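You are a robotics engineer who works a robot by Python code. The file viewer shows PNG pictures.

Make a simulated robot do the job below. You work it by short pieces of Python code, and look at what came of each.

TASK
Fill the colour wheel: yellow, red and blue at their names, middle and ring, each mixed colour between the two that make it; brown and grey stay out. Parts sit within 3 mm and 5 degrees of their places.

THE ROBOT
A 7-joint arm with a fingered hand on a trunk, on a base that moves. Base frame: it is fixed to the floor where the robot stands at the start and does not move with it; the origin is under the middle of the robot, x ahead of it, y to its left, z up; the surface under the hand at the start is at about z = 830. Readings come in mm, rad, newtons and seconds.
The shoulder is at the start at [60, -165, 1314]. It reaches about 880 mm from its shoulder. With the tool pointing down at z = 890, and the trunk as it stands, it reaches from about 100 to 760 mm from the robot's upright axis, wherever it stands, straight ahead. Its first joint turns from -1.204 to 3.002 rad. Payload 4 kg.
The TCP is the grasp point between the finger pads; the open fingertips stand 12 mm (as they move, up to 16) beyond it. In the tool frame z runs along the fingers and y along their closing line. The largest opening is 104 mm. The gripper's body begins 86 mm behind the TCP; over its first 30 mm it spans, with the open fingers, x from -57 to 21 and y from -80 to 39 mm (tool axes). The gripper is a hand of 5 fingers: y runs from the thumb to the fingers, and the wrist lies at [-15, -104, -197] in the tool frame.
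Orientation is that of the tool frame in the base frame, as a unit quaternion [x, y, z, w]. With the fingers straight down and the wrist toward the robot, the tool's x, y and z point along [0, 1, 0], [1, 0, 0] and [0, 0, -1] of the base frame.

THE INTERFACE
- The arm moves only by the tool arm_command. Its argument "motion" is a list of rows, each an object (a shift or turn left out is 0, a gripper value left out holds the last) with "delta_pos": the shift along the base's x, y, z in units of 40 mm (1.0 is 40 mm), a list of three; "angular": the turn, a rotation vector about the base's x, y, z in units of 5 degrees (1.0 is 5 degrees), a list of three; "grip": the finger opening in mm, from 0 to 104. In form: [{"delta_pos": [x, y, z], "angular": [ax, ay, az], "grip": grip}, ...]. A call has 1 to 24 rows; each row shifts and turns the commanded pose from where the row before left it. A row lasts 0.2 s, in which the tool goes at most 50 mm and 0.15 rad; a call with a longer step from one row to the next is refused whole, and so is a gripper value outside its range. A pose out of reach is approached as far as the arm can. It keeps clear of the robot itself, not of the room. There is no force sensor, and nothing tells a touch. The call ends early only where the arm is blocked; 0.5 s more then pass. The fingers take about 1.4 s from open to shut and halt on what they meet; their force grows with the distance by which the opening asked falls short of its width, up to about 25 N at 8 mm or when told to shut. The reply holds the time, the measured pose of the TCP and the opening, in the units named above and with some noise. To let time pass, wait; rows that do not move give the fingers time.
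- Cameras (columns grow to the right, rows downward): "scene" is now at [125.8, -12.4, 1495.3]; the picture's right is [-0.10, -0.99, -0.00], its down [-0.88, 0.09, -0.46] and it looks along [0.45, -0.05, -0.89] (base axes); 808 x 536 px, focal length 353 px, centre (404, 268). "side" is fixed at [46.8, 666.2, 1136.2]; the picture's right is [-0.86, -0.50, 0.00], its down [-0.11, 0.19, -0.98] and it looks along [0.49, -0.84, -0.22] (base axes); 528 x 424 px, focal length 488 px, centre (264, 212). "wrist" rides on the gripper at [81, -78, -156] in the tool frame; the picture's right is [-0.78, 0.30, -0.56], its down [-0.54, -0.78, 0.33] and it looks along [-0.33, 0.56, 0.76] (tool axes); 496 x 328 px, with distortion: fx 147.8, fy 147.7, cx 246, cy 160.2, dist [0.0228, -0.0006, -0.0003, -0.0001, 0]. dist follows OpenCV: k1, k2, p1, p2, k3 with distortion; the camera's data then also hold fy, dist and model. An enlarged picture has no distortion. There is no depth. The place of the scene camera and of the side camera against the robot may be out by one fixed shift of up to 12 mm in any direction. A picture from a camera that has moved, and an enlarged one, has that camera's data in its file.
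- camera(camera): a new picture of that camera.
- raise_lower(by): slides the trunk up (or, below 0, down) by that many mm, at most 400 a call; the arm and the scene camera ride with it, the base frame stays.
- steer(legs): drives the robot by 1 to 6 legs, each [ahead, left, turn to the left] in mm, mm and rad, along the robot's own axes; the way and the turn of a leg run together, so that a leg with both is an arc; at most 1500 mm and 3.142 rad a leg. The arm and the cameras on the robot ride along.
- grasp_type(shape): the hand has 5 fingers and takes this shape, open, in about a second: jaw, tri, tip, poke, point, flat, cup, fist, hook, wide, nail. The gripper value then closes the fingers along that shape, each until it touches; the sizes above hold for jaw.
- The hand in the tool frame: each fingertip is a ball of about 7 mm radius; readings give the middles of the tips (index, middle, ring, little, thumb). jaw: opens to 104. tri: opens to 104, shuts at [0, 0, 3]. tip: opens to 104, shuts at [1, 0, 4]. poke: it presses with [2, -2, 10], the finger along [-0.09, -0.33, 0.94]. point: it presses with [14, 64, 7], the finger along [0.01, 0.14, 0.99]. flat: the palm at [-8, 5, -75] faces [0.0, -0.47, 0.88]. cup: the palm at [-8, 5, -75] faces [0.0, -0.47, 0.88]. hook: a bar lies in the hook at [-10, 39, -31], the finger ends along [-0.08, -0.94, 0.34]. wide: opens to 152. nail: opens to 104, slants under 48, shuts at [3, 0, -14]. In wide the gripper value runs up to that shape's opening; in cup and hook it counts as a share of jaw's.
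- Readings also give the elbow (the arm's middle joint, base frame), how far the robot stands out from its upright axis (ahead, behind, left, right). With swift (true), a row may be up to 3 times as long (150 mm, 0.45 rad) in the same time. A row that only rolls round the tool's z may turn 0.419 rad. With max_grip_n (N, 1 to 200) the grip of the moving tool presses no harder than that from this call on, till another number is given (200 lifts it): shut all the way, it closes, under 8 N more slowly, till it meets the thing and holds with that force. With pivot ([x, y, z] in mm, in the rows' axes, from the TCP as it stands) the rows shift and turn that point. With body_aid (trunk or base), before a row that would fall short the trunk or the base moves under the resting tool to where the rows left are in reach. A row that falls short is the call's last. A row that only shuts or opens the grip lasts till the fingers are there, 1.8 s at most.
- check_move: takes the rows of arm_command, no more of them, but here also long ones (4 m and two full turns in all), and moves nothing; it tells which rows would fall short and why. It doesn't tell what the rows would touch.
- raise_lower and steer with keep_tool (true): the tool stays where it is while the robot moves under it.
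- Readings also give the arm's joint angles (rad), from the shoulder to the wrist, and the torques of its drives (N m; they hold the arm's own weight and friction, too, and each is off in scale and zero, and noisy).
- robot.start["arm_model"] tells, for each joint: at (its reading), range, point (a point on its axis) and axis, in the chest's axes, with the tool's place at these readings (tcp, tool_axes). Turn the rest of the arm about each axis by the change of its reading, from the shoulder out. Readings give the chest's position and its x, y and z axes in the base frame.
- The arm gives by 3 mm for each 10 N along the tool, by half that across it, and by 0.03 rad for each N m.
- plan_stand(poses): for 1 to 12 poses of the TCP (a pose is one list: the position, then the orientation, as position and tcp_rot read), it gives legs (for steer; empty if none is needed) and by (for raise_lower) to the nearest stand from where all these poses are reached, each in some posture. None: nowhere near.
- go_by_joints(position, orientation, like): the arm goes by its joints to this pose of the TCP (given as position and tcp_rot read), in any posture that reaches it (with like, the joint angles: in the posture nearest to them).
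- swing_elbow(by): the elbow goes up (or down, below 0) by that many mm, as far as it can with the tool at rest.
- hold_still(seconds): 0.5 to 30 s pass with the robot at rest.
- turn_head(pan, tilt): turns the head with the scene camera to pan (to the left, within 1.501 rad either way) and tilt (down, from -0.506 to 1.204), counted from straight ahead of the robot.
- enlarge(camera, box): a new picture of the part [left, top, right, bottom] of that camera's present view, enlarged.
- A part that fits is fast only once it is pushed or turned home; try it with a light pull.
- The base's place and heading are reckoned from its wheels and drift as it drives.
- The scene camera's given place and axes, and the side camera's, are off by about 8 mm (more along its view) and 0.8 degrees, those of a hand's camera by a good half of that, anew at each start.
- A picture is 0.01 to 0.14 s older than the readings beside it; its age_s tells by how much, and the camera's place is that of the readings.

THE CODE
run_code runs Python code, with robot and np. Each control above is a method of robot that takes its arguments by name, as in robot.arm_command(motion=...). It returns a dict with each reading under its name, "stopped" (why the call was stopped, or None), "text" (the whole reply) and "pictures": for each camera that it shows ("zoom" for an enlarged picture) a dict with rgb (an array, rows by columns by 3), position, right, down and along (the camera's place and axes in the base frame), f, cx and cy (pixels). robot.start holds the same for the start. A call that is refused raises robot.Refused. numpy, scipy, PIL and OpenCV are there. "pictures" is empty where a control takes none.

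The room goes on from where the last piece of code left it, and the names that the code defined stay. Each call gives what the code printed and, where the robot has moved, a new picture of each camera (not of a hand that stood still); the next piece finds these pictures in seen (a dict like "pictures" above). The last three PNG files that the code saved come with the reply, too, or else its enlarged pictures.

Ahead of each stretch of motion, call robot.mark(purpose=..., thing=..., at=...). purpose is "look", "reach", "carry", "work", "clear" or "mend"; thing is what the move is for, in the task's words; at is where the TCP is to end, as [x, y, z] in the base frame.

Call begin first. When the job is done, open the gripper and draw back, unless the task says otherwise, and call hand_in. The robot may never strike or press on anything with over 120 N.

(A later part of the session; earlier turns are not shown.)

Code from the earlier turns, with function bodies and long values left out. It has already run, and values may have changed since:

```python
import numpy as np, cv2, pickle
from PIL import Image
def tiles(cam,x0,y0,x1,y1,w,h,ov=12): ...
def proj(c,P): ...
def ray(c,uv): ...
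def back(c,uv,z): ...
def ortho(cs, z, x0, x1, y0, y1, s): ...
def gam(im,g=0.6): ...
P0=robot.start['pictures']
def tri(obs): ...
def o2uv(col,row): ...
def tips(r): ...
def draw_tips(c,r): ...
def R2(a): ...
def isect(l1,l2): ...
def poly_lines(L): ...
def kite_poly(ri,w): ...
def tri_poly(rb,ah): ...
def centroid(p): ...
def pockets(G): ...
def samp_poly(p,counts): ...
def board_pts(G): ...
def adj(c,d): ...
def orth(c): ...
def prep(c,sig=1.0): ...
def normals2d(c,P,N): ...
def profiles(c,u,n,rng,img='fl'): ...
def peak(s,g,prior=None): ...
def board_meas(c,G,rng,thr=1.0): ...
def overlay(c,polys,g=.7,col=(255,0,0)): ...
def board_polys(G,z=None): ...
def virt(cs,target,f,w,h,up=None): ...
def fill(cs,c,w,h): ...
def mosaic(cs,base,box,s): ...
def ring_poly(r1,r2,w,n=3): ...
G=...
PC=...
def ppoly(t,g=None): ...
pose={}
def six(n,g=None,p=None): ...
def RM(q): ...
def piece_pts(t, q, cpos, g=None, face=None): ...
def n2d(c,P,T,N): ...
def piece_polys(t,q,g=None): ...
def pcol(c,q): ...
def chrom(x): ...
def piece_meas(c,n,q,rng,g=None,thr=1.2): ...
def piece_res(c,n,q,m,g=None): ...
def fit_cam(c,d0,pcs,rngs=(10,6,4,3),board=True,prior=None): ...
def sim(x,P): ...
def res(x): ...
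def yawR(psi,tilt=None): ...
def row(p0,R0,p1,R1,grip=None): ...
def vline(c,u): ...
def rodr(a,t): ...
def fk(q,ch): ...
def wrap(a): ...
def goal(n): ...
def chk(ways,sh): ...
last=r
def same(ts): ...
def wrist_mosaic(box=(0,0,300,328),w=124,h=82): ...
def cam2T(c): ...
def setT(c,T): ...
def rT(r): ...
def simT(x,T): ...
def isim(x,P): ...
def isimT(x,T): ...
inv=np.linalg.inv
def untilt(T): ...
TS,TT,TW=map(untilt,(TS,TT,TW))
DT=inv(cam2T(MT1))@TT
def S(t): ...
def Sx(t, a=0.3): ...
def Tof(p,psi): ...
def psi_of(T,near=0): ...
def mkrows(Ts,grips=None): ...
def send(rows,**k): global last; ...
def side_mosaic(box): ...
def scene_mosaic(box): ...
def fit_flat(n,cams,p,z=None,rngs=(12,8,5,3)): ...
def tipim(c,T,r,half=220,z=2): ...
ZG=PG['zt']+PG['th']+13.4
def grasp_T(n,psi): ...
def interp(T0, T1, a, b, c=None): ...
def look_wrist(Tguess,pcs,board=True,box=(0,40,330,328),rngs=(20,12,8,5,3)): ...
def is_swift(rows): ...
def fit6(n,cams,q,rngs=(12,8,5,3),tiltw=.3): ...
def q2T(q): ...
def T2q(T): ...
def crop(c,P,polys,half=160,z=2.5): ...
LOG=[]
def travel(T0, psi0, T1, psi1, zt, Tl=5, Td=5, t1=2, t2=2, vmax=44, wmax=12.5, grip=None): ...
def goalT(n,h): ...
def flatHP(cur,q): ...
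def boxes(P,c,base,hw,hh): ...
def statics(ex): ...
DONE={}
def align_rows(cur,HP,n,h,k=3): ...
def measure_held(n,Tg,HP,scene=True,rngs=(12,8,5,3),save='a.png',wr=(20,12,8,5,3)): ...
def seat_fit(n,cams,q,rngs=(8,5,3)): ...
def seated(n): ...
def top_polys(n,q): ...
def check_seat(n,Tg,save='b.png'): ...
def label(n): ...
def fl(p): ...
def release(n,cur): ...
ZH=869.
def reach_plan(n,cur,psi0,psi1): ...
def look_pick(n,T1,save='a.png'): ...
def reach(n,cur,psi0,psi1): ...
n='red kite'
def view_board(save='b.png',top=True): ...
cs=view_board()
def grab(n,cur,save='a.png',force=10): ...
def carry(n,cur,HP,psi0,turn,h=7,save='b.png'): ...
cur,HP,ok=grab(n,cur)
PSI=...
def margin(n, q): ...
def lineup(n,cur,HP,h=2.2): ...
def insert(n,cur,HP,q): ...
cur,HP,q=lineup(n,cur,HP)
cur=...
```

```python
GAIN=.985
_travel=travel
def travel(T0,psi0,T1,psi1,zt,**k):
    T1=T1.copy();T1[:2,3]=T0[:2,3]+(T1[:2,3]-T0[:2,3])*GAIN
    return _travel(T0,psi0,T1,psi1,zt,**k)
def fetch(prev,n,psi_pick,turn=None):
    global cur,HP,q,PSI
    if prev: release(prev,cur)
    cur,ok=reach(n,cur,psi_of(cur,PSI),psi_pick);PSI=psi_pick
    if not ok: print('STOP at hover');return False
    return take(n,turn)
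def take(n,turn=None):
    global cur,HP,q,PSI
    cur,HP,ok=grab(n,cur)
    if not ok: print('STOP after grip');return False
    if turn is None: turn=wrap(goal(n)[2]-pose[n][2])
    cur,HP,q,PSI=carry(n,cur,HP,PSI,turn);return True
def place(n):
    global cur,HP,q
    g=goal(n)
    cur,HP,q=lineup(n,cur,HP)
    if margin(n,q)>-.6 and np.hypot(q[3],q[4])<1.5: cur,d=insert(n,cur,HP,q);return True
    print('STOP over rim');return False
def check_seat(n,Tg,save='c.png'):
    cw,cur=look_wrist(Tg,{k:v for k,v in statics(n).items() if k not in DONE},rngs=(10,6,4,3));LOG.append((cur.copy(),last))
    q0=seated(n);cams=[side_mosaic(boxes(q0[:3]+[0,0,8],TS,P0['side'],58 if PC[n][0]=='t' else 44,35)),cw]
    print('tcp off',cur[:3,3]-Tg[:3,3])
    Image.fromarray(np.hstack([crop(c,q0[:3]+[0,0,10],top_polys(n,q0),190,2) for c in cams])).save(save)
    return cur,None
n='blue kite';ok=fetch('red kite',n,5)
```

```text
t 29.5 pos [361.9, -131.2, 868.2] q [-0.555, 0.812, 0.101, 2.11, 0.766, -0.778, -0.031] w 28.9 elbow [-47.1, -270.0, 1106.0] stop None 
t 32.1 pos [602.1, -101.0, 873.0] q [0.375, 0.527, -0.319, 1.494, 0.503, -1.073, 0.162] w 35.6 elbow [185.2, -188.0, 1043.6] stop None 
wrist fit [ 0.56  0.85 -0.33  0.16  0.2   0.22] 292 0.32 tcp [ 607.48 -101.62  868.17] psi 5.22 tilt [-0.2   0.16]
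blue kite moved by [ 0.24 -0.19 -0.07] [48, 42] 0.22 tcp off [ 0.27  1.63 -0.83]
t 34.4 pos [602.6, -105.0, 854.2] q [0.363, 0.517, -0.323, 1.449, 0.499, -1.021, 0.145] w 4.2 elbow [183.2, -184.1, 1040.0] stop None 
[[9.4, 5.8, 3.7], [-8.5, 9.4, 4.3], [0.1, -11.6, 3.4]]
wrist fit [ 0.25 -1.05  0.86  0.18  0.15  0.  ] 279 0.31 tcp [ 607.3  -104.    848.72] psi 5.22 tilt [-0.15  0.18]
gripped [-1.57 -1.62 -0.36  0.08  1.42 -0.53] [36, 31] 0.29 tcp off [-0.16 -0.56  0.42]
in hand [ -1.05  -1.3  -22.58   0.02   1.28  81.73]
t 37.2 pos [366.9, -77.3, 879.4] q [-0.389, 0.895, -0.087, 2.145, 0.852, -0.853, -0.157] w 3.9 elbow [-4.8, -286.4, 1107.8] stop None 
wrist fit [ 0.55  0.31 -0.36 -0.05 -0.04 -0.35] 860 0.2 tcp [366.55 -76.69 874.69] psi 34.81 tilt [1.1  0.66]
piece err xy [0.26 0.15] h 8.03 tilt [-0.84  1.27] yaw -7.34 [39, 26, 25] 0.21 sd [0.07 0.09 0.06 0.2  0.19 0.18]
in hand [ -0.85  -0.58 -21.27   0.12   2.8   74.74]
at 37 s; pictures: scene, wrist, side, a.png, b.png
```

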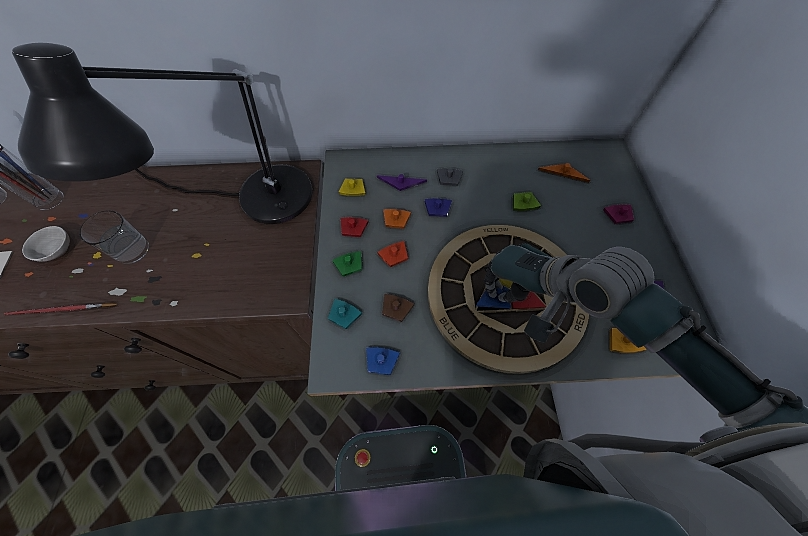

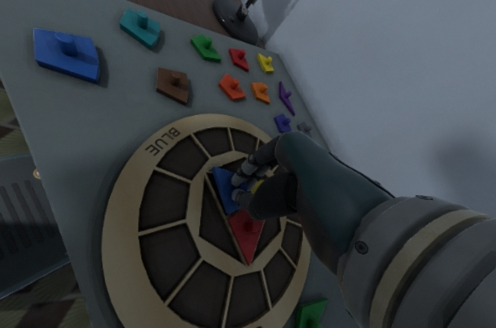

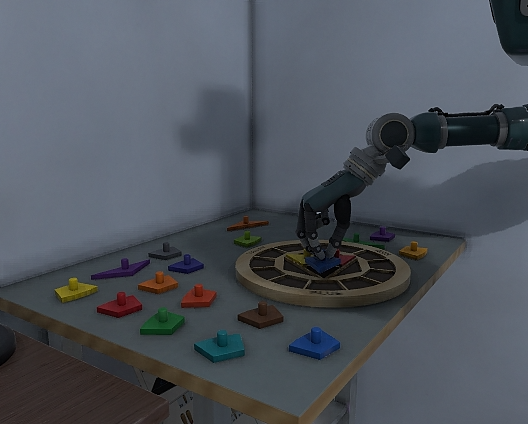

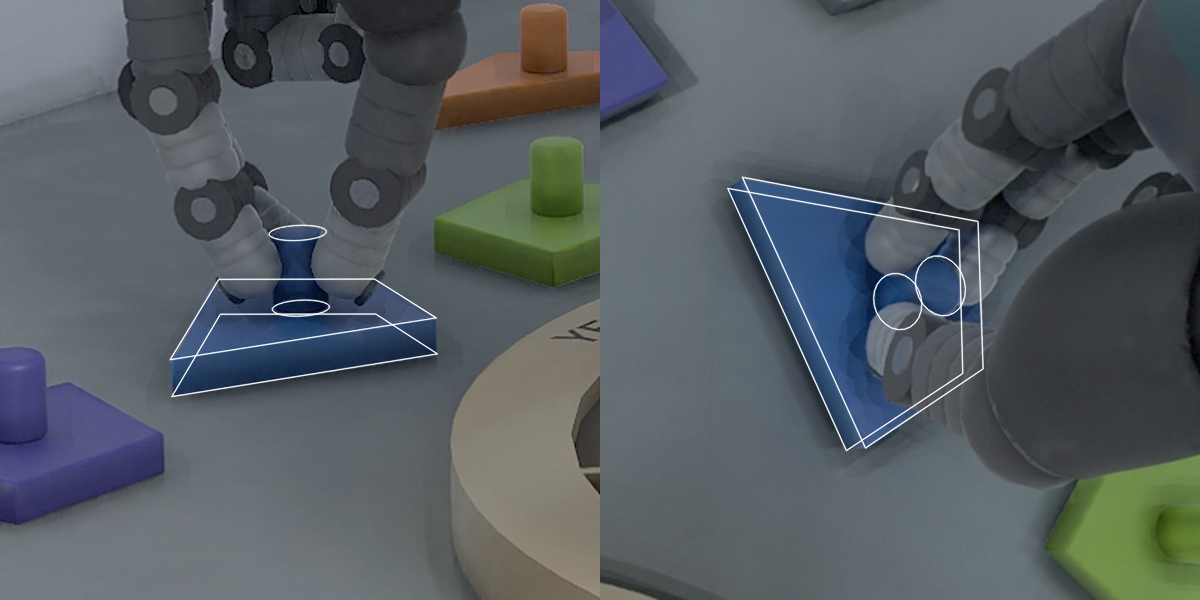

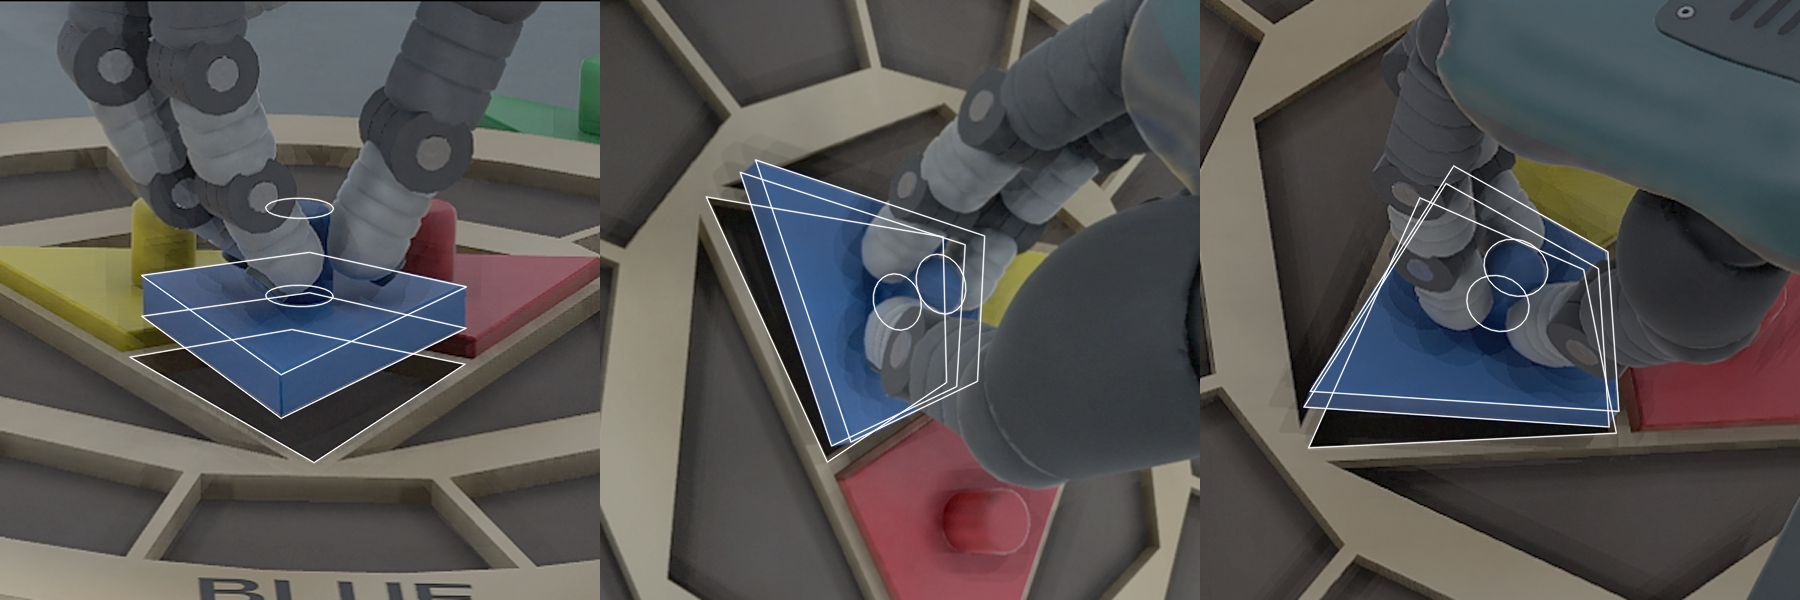

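```python
ok=place(n)
```

```text
t 38.1 pos [364.1, -80.0, 873.9] q [-0.391, 0.972, -0.122, 2.1, 1.014, -0.75, -0.346] w 3.8 elbow [3.6, -300.1, 1125.6] stop None 
wrist fit [-2.22 -0.92 -0.14  0.01 -0.52  0.12] 831 0.22 tcp [364.98 -77.88 869.79] psi 42.29 tilt [2.67 1.8 ]
piece err xy [-0.16 -1.09] h 2.51 tilt [-1.28 -0.78] yaw 0.88 [39, 28, 30] 0.14 sd [0.07 0.07 0.06 0.17 0.17 0.15]
in hand [ -0.86  -1.19 -21.9   -1.01   3.48  75.53]
margin -0.52
t 39.0 pos [364.8, -79.0, 867.5] q [-0.377, 0.958, -0.136, 2.072, 1.033, -0.744, -0.351] w 3.8 elbow [5.9, -299.7, 1123.0] stop None 
wrist fit [ 0.57  0.77  0.33 -0.06  0.09 -0.15] 796 0.19 tcp [365.76 -76.96 862.55] psi 41.18 tilt [1.86 2.98]
tcp off [0.32 0.3  0.15]
at 39 s; pictures: scene, wrist, side, a.png, c.png
```

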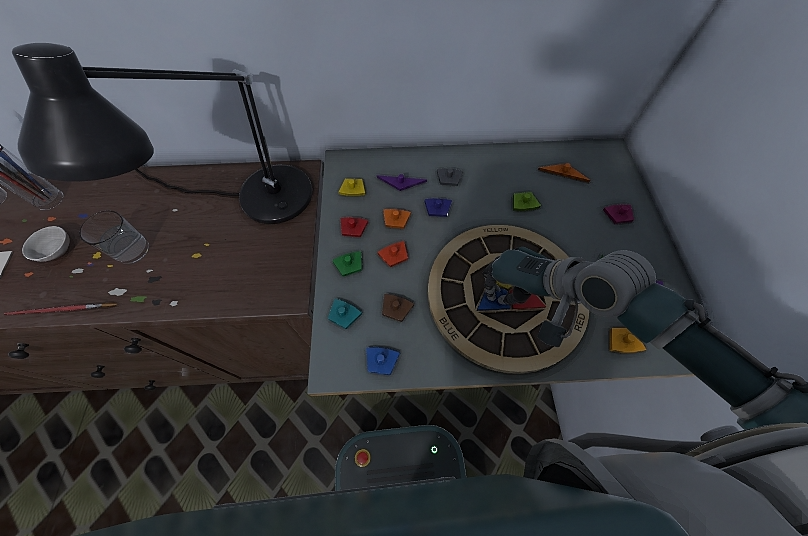

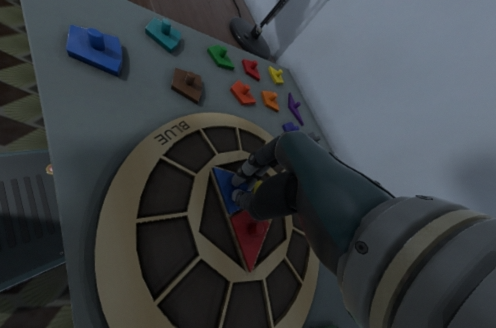

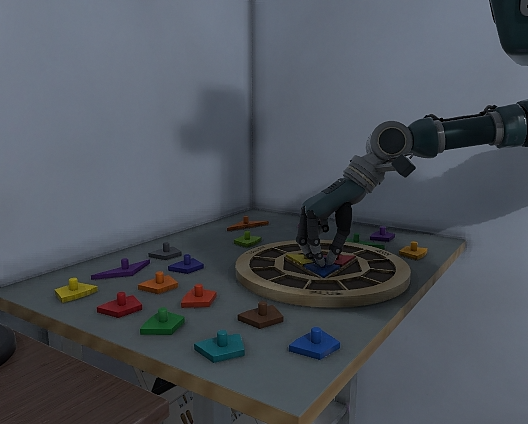

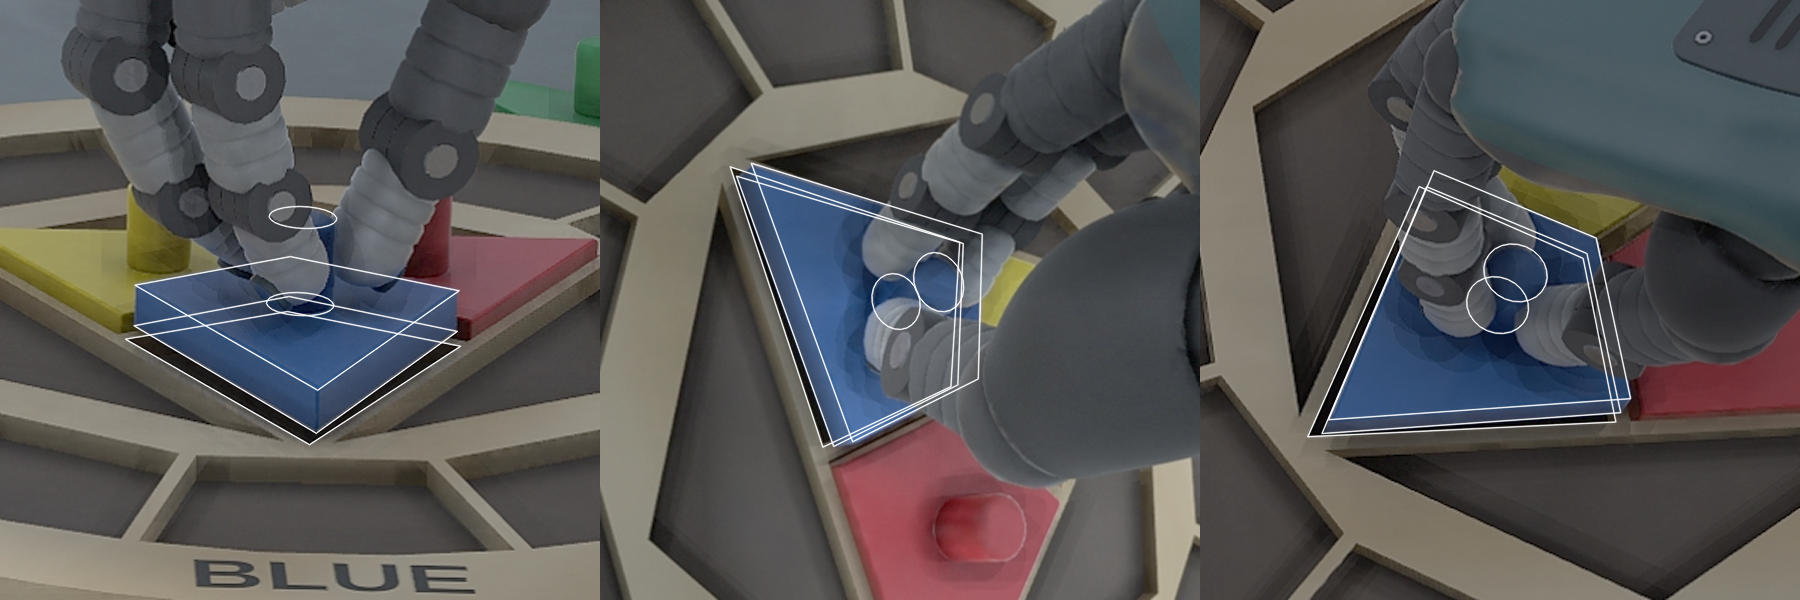

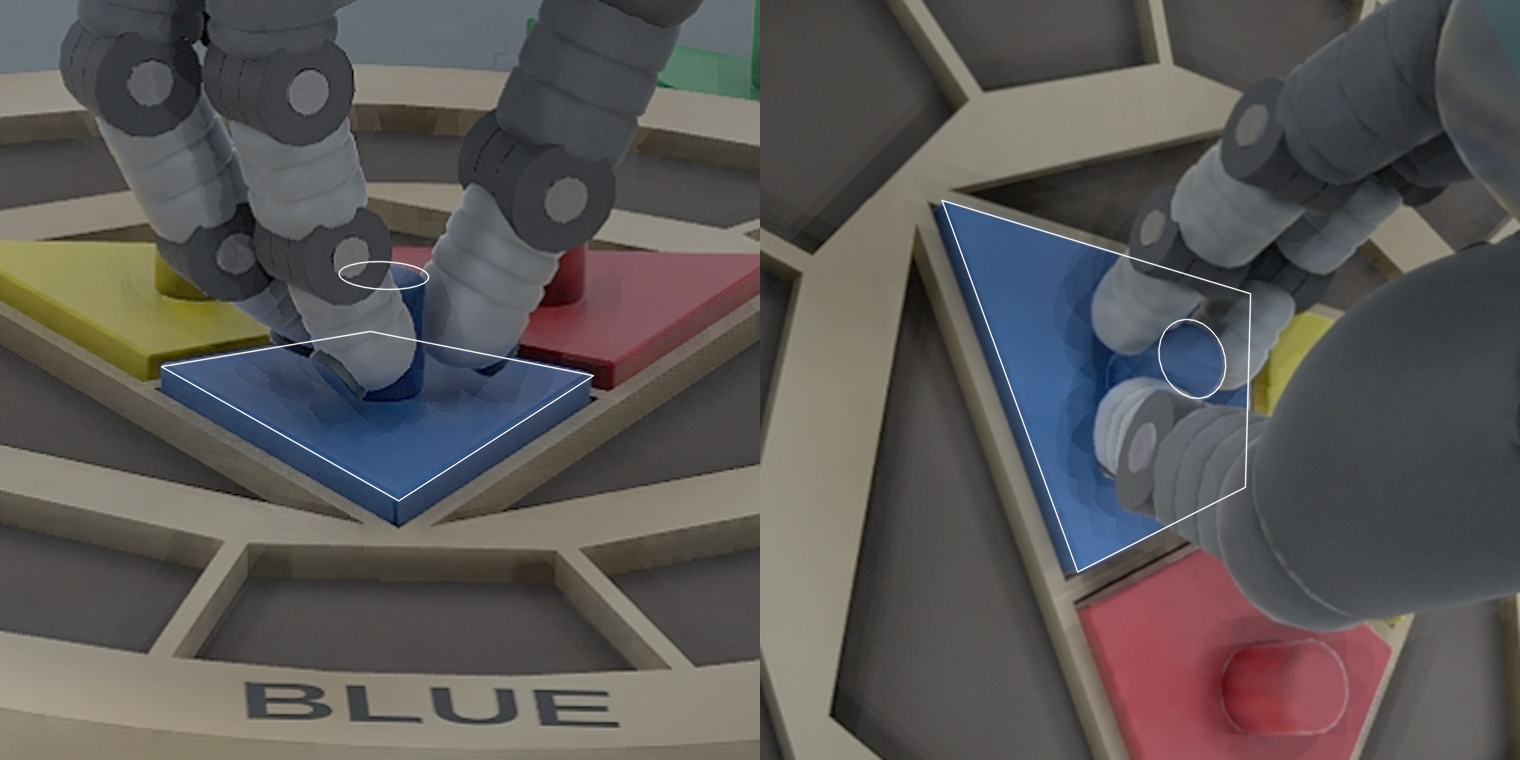

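```python
def feas(n,psi_pick,turn,cur,psi0):
    g=goal(n);a=grasp_T(n,psi_pick)[:3,3];b=np.r_[g[:2],861]
    W=[(cur[:3,3]*[1,1,0]+[0,0,903],psi0),(np.r_[a[:2],903],psi_pick),(a,psi_pick),(np.r_[a[:2],912],psi_pick),(np.r_[b[:2],912],psi_pick+turn),(b,psi_pick+turn),(b,psi_pick+turn+8),(b,psi_pick+turn-8)]
    Ts=[cur];p=cur[:3,3];ps=psi0
    for w,s in W:
        k=int(abs(s-ps)//70)+1
        Ts+=[Tof(p+(w-p)*j/k,ps+(s-ps)*j/k) for j in range(1,k+1)];p=w;ps=s
    return robot.check_move(motion=mkrows(Ts)).get('would fall short')
for ps,tn in[(-30,185.5),(-40,185.5),(-48,185.5),(55,-174.5),(65,-174.5),(75,-174.5)]: print(ps,tn,feas('yellow',ps,tn,cur,41))
cL=setT(dict(P0['scene']),cam2T(orth(seen['scene']))@DT);print(back(cL,(275,193),790),back(cL,(275,193),830))
```

```text
-30 185.5 None
-40 185.5 None
-48 185.5 None
55 -174.5 None
65 -174.5 None
75 -174.5 row 3 (row 3: joint 4 at its end (1 is at the shoulder); short by 27.0 mm and 0.0 rad; another posture of the arm reaches the last pose; with body_aid the robot looks for a place from which the rows are in reach)
[721.09 384.1  790.  ] [686.21 368.76 830.  ]
at 39 s; pictures: scene, wrist, side
```

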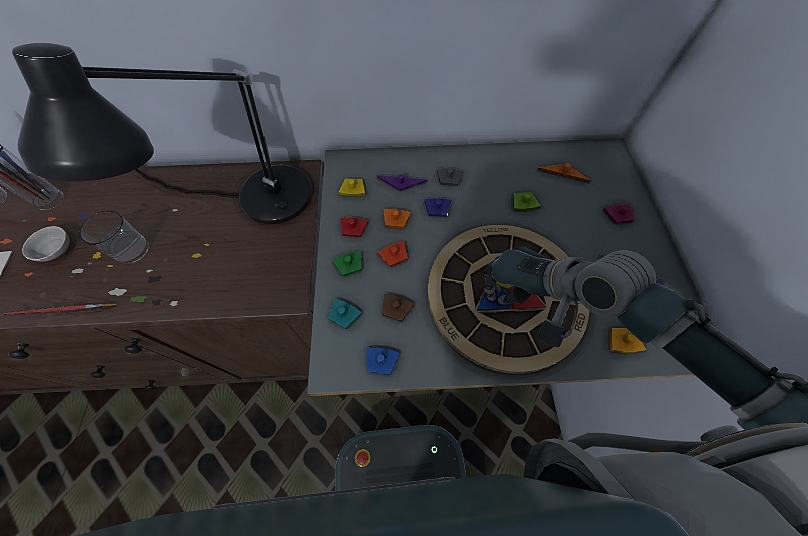

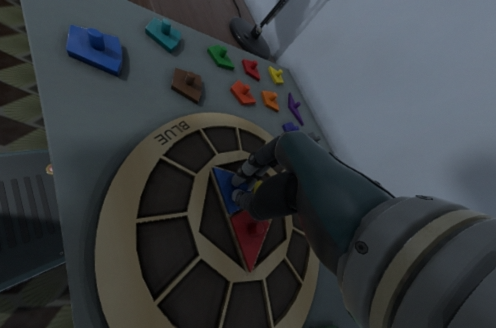

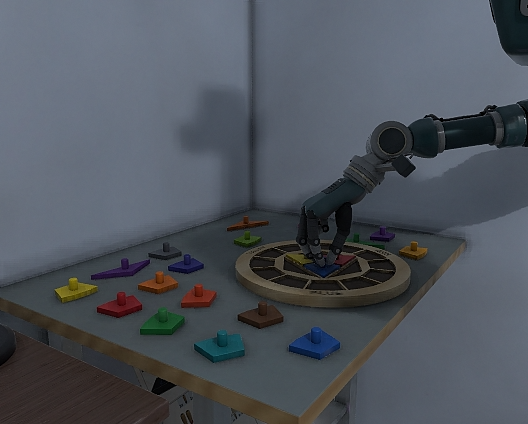

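```python
cA=setT(dict(P0['scene']),cam2T(orth(P0['scene']))@DT)
for nm,u,v in[('joint',(161,83),(243,78)),('foot',(208,188),(270,183)),('switch',(219,210),(280,205))]: print(nm,*tri([(cA,u),(cL,v)]))
for ps in(-40,-25,60):
    T=grasp_T('yellow',ps);print(ps,(T@[81,-78,-156,1])[:3],(T@[-15,-104,-197,1])[:3])
```

```text
joint [ 745.25  349.75 1074.69] [[ 0.5 -0.   0.7]
 [-0.5  0.  -0.7]]
foot [714.17 380.74 834.81] [[ 0.4  0.   0.3]
 [-0.4 -0.  -0.3]]
switch [674.4  365.8  800.85] [[ 0.5  0.   0.4]
 [-0.5 -0.  -0.4]]
-40 [ 674.64  300.33 1004.29] [ 593.02  243.5  1045.29]
-25 [ 645.75  294.47 1004.29] [ 581.61  218.45 1045.29]
60 [ 572.83  160.41 1004.29] [ 642.97   89.89 1045.29]
at 39 s; pictures: none, as the robot has not moved
```

```python
n='yellow';ok=fetch('blue kite',n,-33,185.5)
```

```text
t 40.7 pos [364.8, -77.7, 866.9] q [-0.379, 0.958, -0.138, 2.072, 1.031, -0.744, -0.351] w 29.3 elbow [5.9, -299.7, 1123.0] stop None 
t 45.3 pos [676.0, 184.5, 870.9] q [0.881, -0.11, -0.925, 0.798, -0.019, -1.333, 1.37] w 33.0 elbow [327.8, 28.4, 1110.6] stop None 
wrist fit [-0.68 -1.07 -1.64  0.14  0.23  0.4 ] 136 0.16 tcp [681.69 187.59 867.01] psi -32.6 tilt [-0.23  0.14]
yellow moved by [0.13 0.01 0.23] [49, 47] 0.26 tcp off [-0.58 -0.54 -1.99]
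t 47.5 pos [678.7, 184.6, 853.3] q [0.906, -0.12, -1.0, 0.712, 0.037, -1.271, 1.414] w 4.9 elbow [327.8, 35.2, 1114.0] stop None 
[[8.5, 5.0, 4.5], [-8.4, 10.2, 4.2], [-0.1, -11.3, 2.1]]
wrist fit [ 2.22 -0.6   0.92  0.17  0.24 -0.02] 121 0.15 tcp [683.9  187.99 848.81] psi -32.62 tilt [-0.24  0.17]
gripped [ 0.15 -1.14  0.59  1.16  0.93 -2.67] [37, 26] 0.23 tcp off [ 1.5  -0.14  0.52]
in hand [  -0.09   -1.87  -21.72    0.46    1.11 -158.41]
t 52.8 pos [482.4, -113.4, 878.2] q [1.047, 0.712, -1.379, 1.061, 1.761, -1.733, -2.391] w 3.5 elbow [297.5, -228.1, 1180.2] stop None swift
wrist fit [-1.85  0.22 -0.63 -0.08  0.56 -0.25] 655 0.29 tcp [ 484.02 -112.05  873.67] psi 155.05 tilt [-1.37  0.81]
piece err xy [-2.72  0.24] h 6.35 tilt [ 0.09 -1.92] yaw -0.87 [37, 24, 28] 0.14 sd [0.05 0.05 0.04 0.13 0.14 0.16]
in hand [  -0.42   -2.15  -21.96   -0.73    3.28 -159.01]
at 53 s; pictures: scene, wrist, side, a.png, b.png
```

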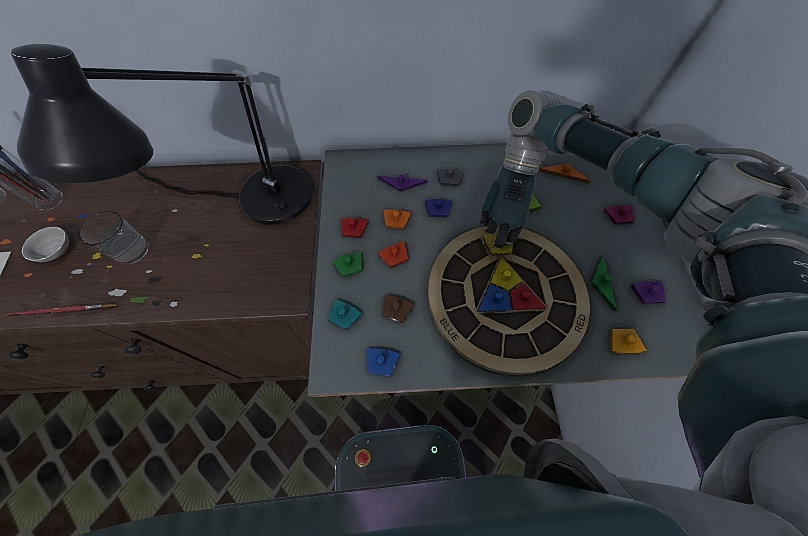

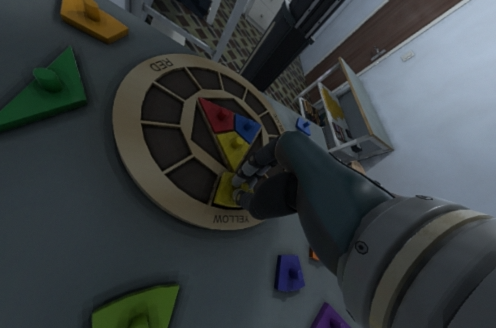

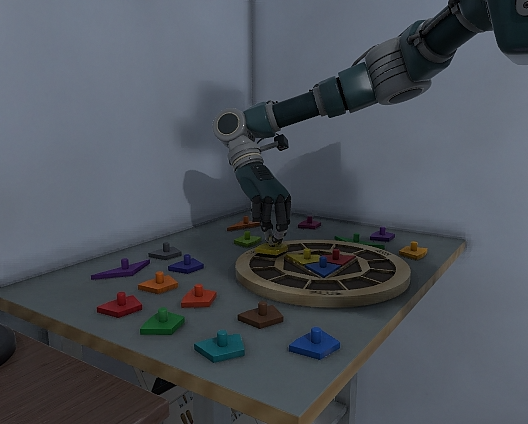

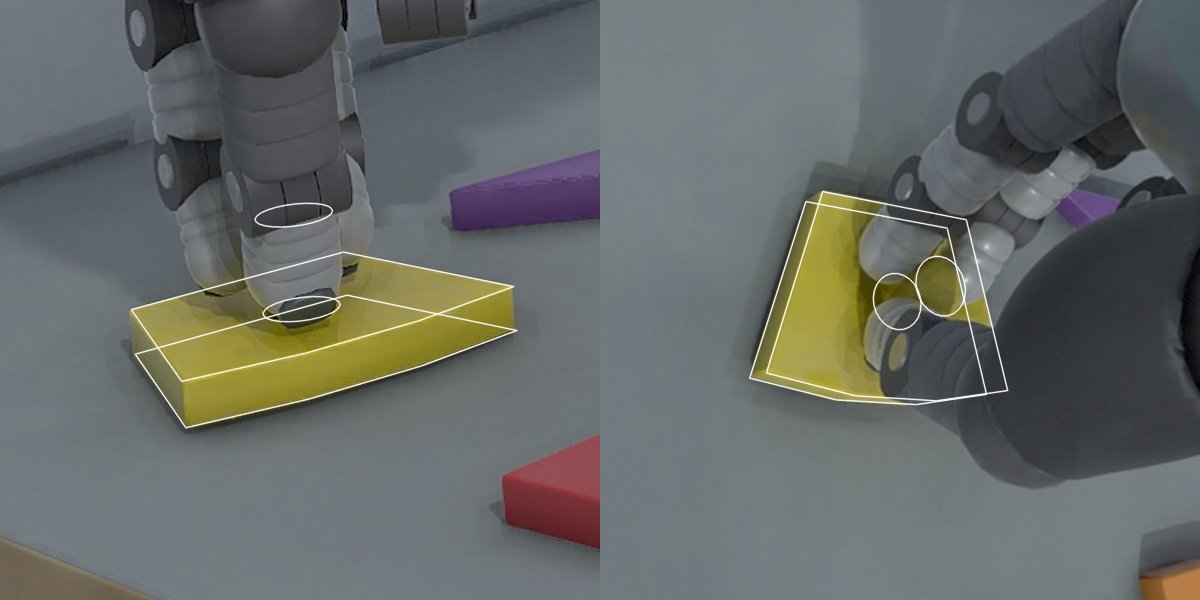

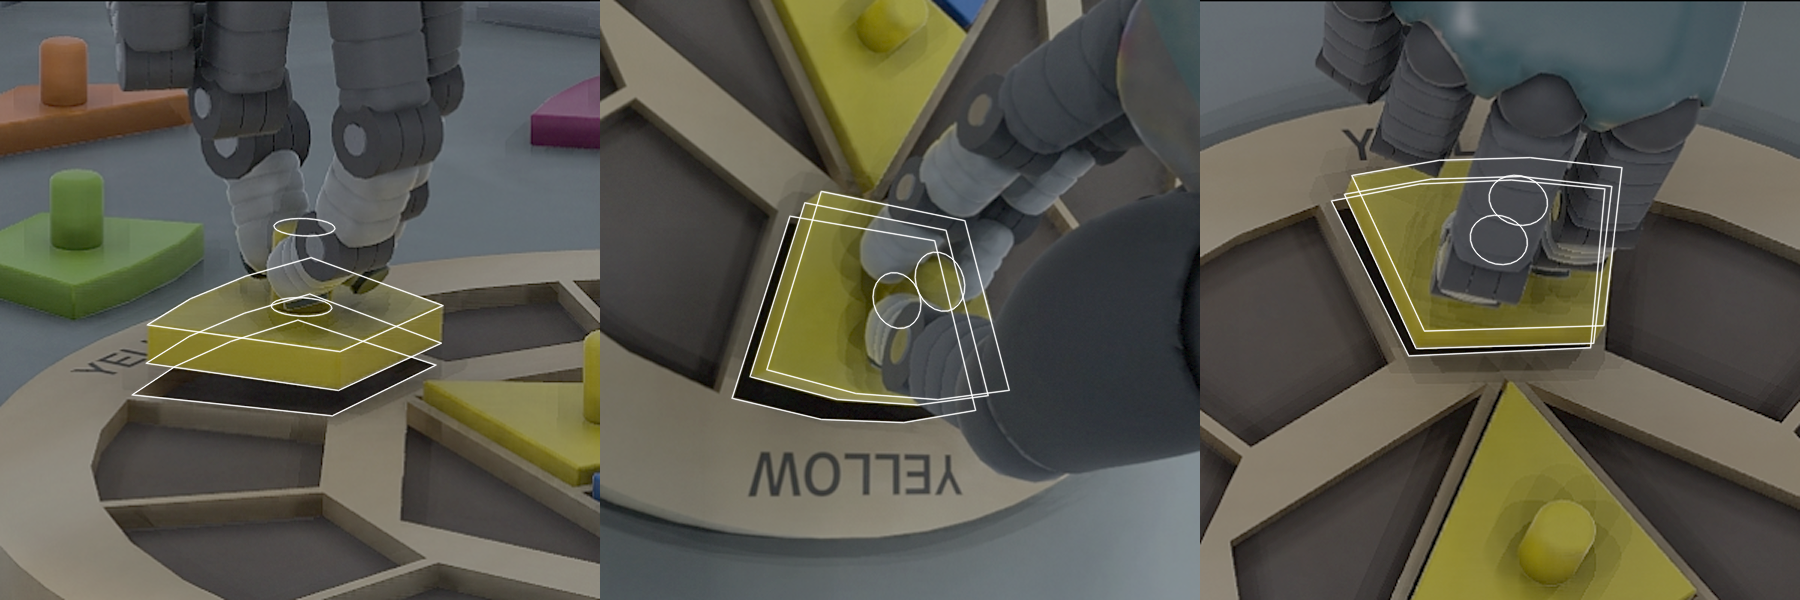

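```python
ok=place(n)
```

```text
t 53.7 pos [486.0, -112.4, 874.9] q [1.054, 0.667, -1.384, 0.976, 1.763, -1.772, -2.436] w 3.5 elbow [305.9, -216.7, 1178.7] stop None 
wrist fit [ 0.12 -1.37 -0.26  0.48 -0.01 -0.17] 645 0.27 tcp [ 487.97 -112.18  870.17] psi 155.73 tilt [-3.28  1.16]
piece err xy [0.41 0.41] h 2.86 tilt [0.84 0.25] yaw -0.11 [33, 24, 29] 0.16 sd [0.06 0.06 0.06 0.18 0.17 0.16]
in hand [  -0.3    -2.26  -21.95   -0.96    2.9  -158.94]
margin 0.11
t 54.7 pos [485.7, -112.1, 866.9] q [1.045, 0.661, -1.389, 0.976, 1.745, -1.754, -2.428] w 3.5 elbow [306.3, -215.2, 1175.7] stop None 
wrist fit [-1.27  0.37  0.29 -0.13 -0.16 -0.12] 532 0.22 tcp [ 486.87 -112.17  862.36] psi 155.68 tilt [-2.87  0.19]
tcp off [-0.6   0.1  -0.08]
at 55 s; pictures: scene, wrist, side, a.png, c.png
```

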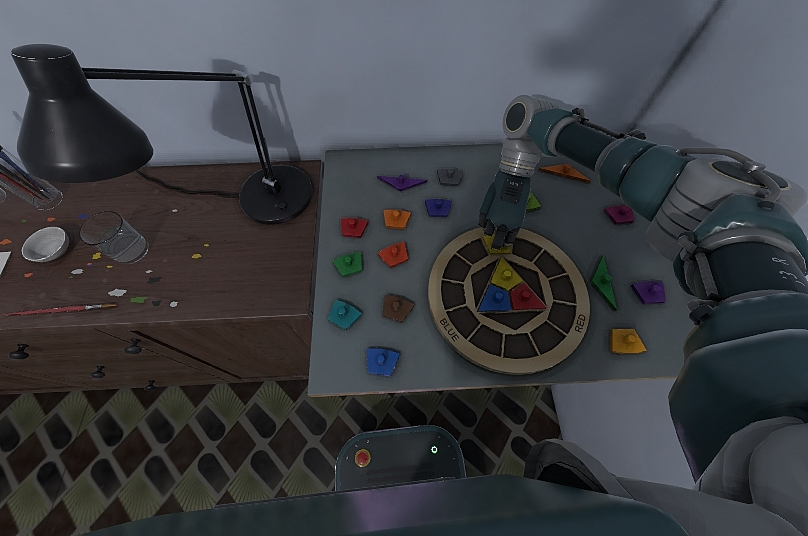

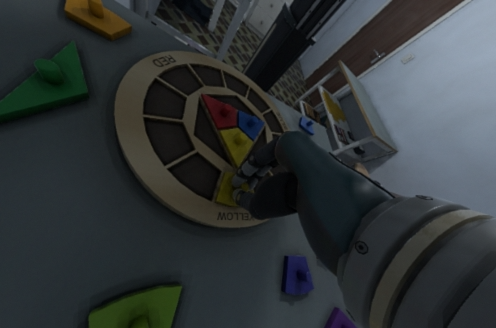

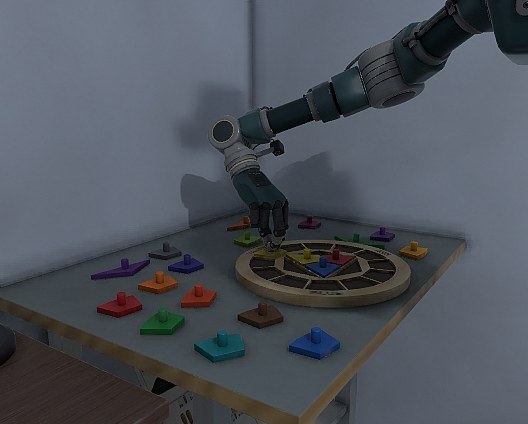

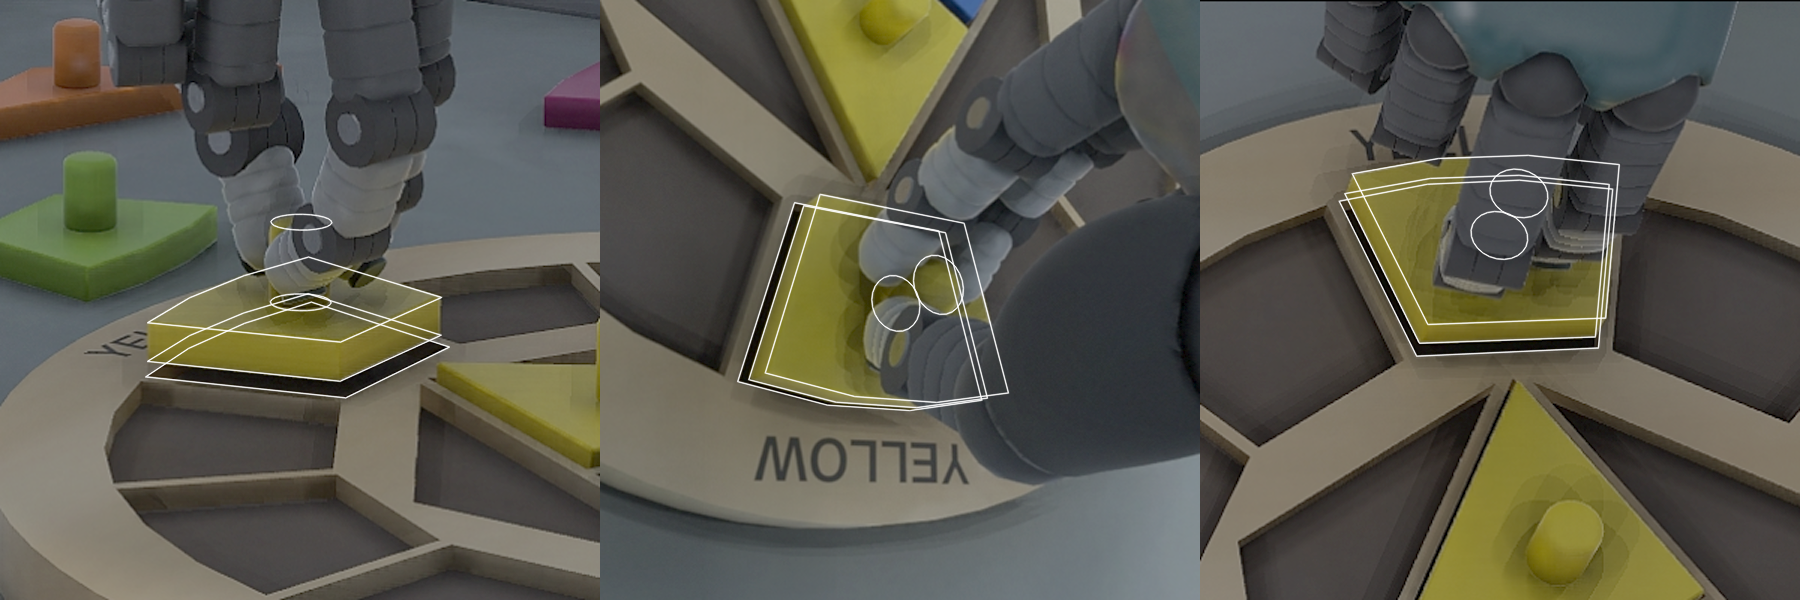

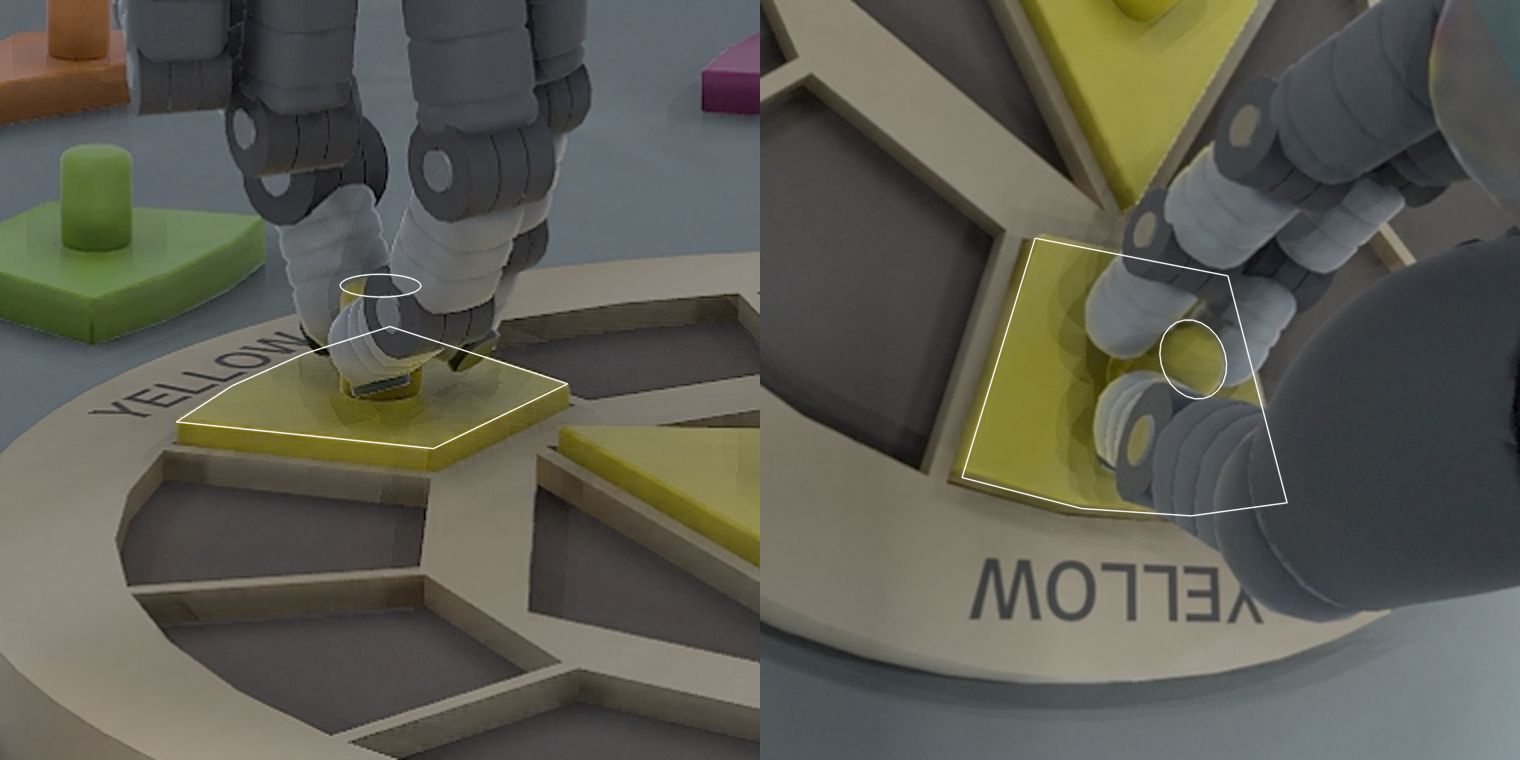

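```python
def expectHP(HP,tilt=(-.6,2.8)):
    B=Tof([0,0,0],0);T=B@HP;q_=T2q(T);piv=T[:3,3]+T[:3,2]*18
    q_[3:5]=tilt;T2=q2T(q_);T2[:3,3]=piv-T2[:3,2]*18;return inv(B)@T2
def take(n,turn=None):
    global cur,HP,q,PSI
    cur,HP,ok=grab(n,cur)
    if not ok: print('STOP after grip');return False
    if turn is None: turn=wrap(goal(n)[2]-pose[n][2])
    cur,HP,q,PSI=carry(n,cur,expectHP(HP),PSI,turn,h=7 if PC[n][0]!='t' else 9);return True
def go(prev,n,ps,turn=None):
    t=wrap(goal(n)[2]-pose[n][2]) if turn is None else turn
    e=feas(n,ps,t,cur,psi_of(cur,PSI))
    if e: print('NOT FEASIBLE',e);return False
    return fetch(prev,n,ps,turn)
n='red';ok=go('yellow',n,90)
```

```text
t 56.4 pos [485.8, -111.9, 866.8] q [1.045, 0.66, -1.389, 0.974, 1.745, -1.756, -2.429] w 26.9 elbow [306.3, -215.2, 1175.7] stop None 
t 59.6 pos [569.8, 185.7, 874.5] q [1.012, 0.325, -1.318, 1.077, 1.646, -0.997, -1.07] w 32.8 elbow [343.2, -112.6, 1145.0] stop None swift
code7:32: RuntimeWarning: invalid value encountered in arccos
  a=a0+s*np.arccos(g['kr']/d);nn=np.array([np.cos(a),np.sin(a),0])
wrist fit [ 3.68 -2.21  0.07  0.42  0.29  0.45] 240 0.29 tcp [573.7  190.3  869.26] psi 90.44 tilt [-0.29  0.42]
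red moved by [ 0.14 -0.01 -0.01] [51, 42] 0.33 tcp off [ 2.27 -0.4   0.26]
t 62.0 pos [566.7, 186.6, 853.6] q [0.984, 0.307, -1.321, 1.045, 1.627, -0.97, -1.094] w 4.9 elbow [336.5, -106.1, 1136.7] stop None 
[[9.5, 6.6, 4.2], [-7.8, 8.7, 3.9], [1.1, -12.4, 2.9]]
wrist fit [-1.51  1.5   0.25 -0.12 -0.12  0.06] 229 0.35 tcp [570.34 191.93 848.55] psi 90.5 tilt [ 0.12 -0.12]
gripped [-0.4  -0.09  0.1   0.47  0.35 -1.11] [36, 32] 0.25 tcp off [-1.24  1.24  0.26]
in hand [  -0.89   -1.08  -21.96    0.47   -0.59 -103.79]
t 66.8 pos [323.5, -195.0, 879.3] q [0.208, 1.552, -1.215, 2.258, -0.124, -0.916, 1.93] w 5.0 elbow [71.7, -359.7, 1290.4] stop None swift
wrist fit [ 1.63 -2.34  1.86  0.18  0.36 -0.15] 767 0.3 tcp [ 322.63 -195.76  875.59] psi -19.5 tilt [ 2.48 -0.18]
piece err xy [ 0.94 -2.18] h 7.59 tilt [ 3.95 -0.11] yaw -4.01 [24, 30, 15] 0.3 sd [0.08 0.07 0.13 0.36 0.19 0.22]
in hand [  -1.2    -1.44  -22.58    3.11    3.6  -107.72]
at 67 s; pictures: scene, wrist, side, a.png, b.png
```

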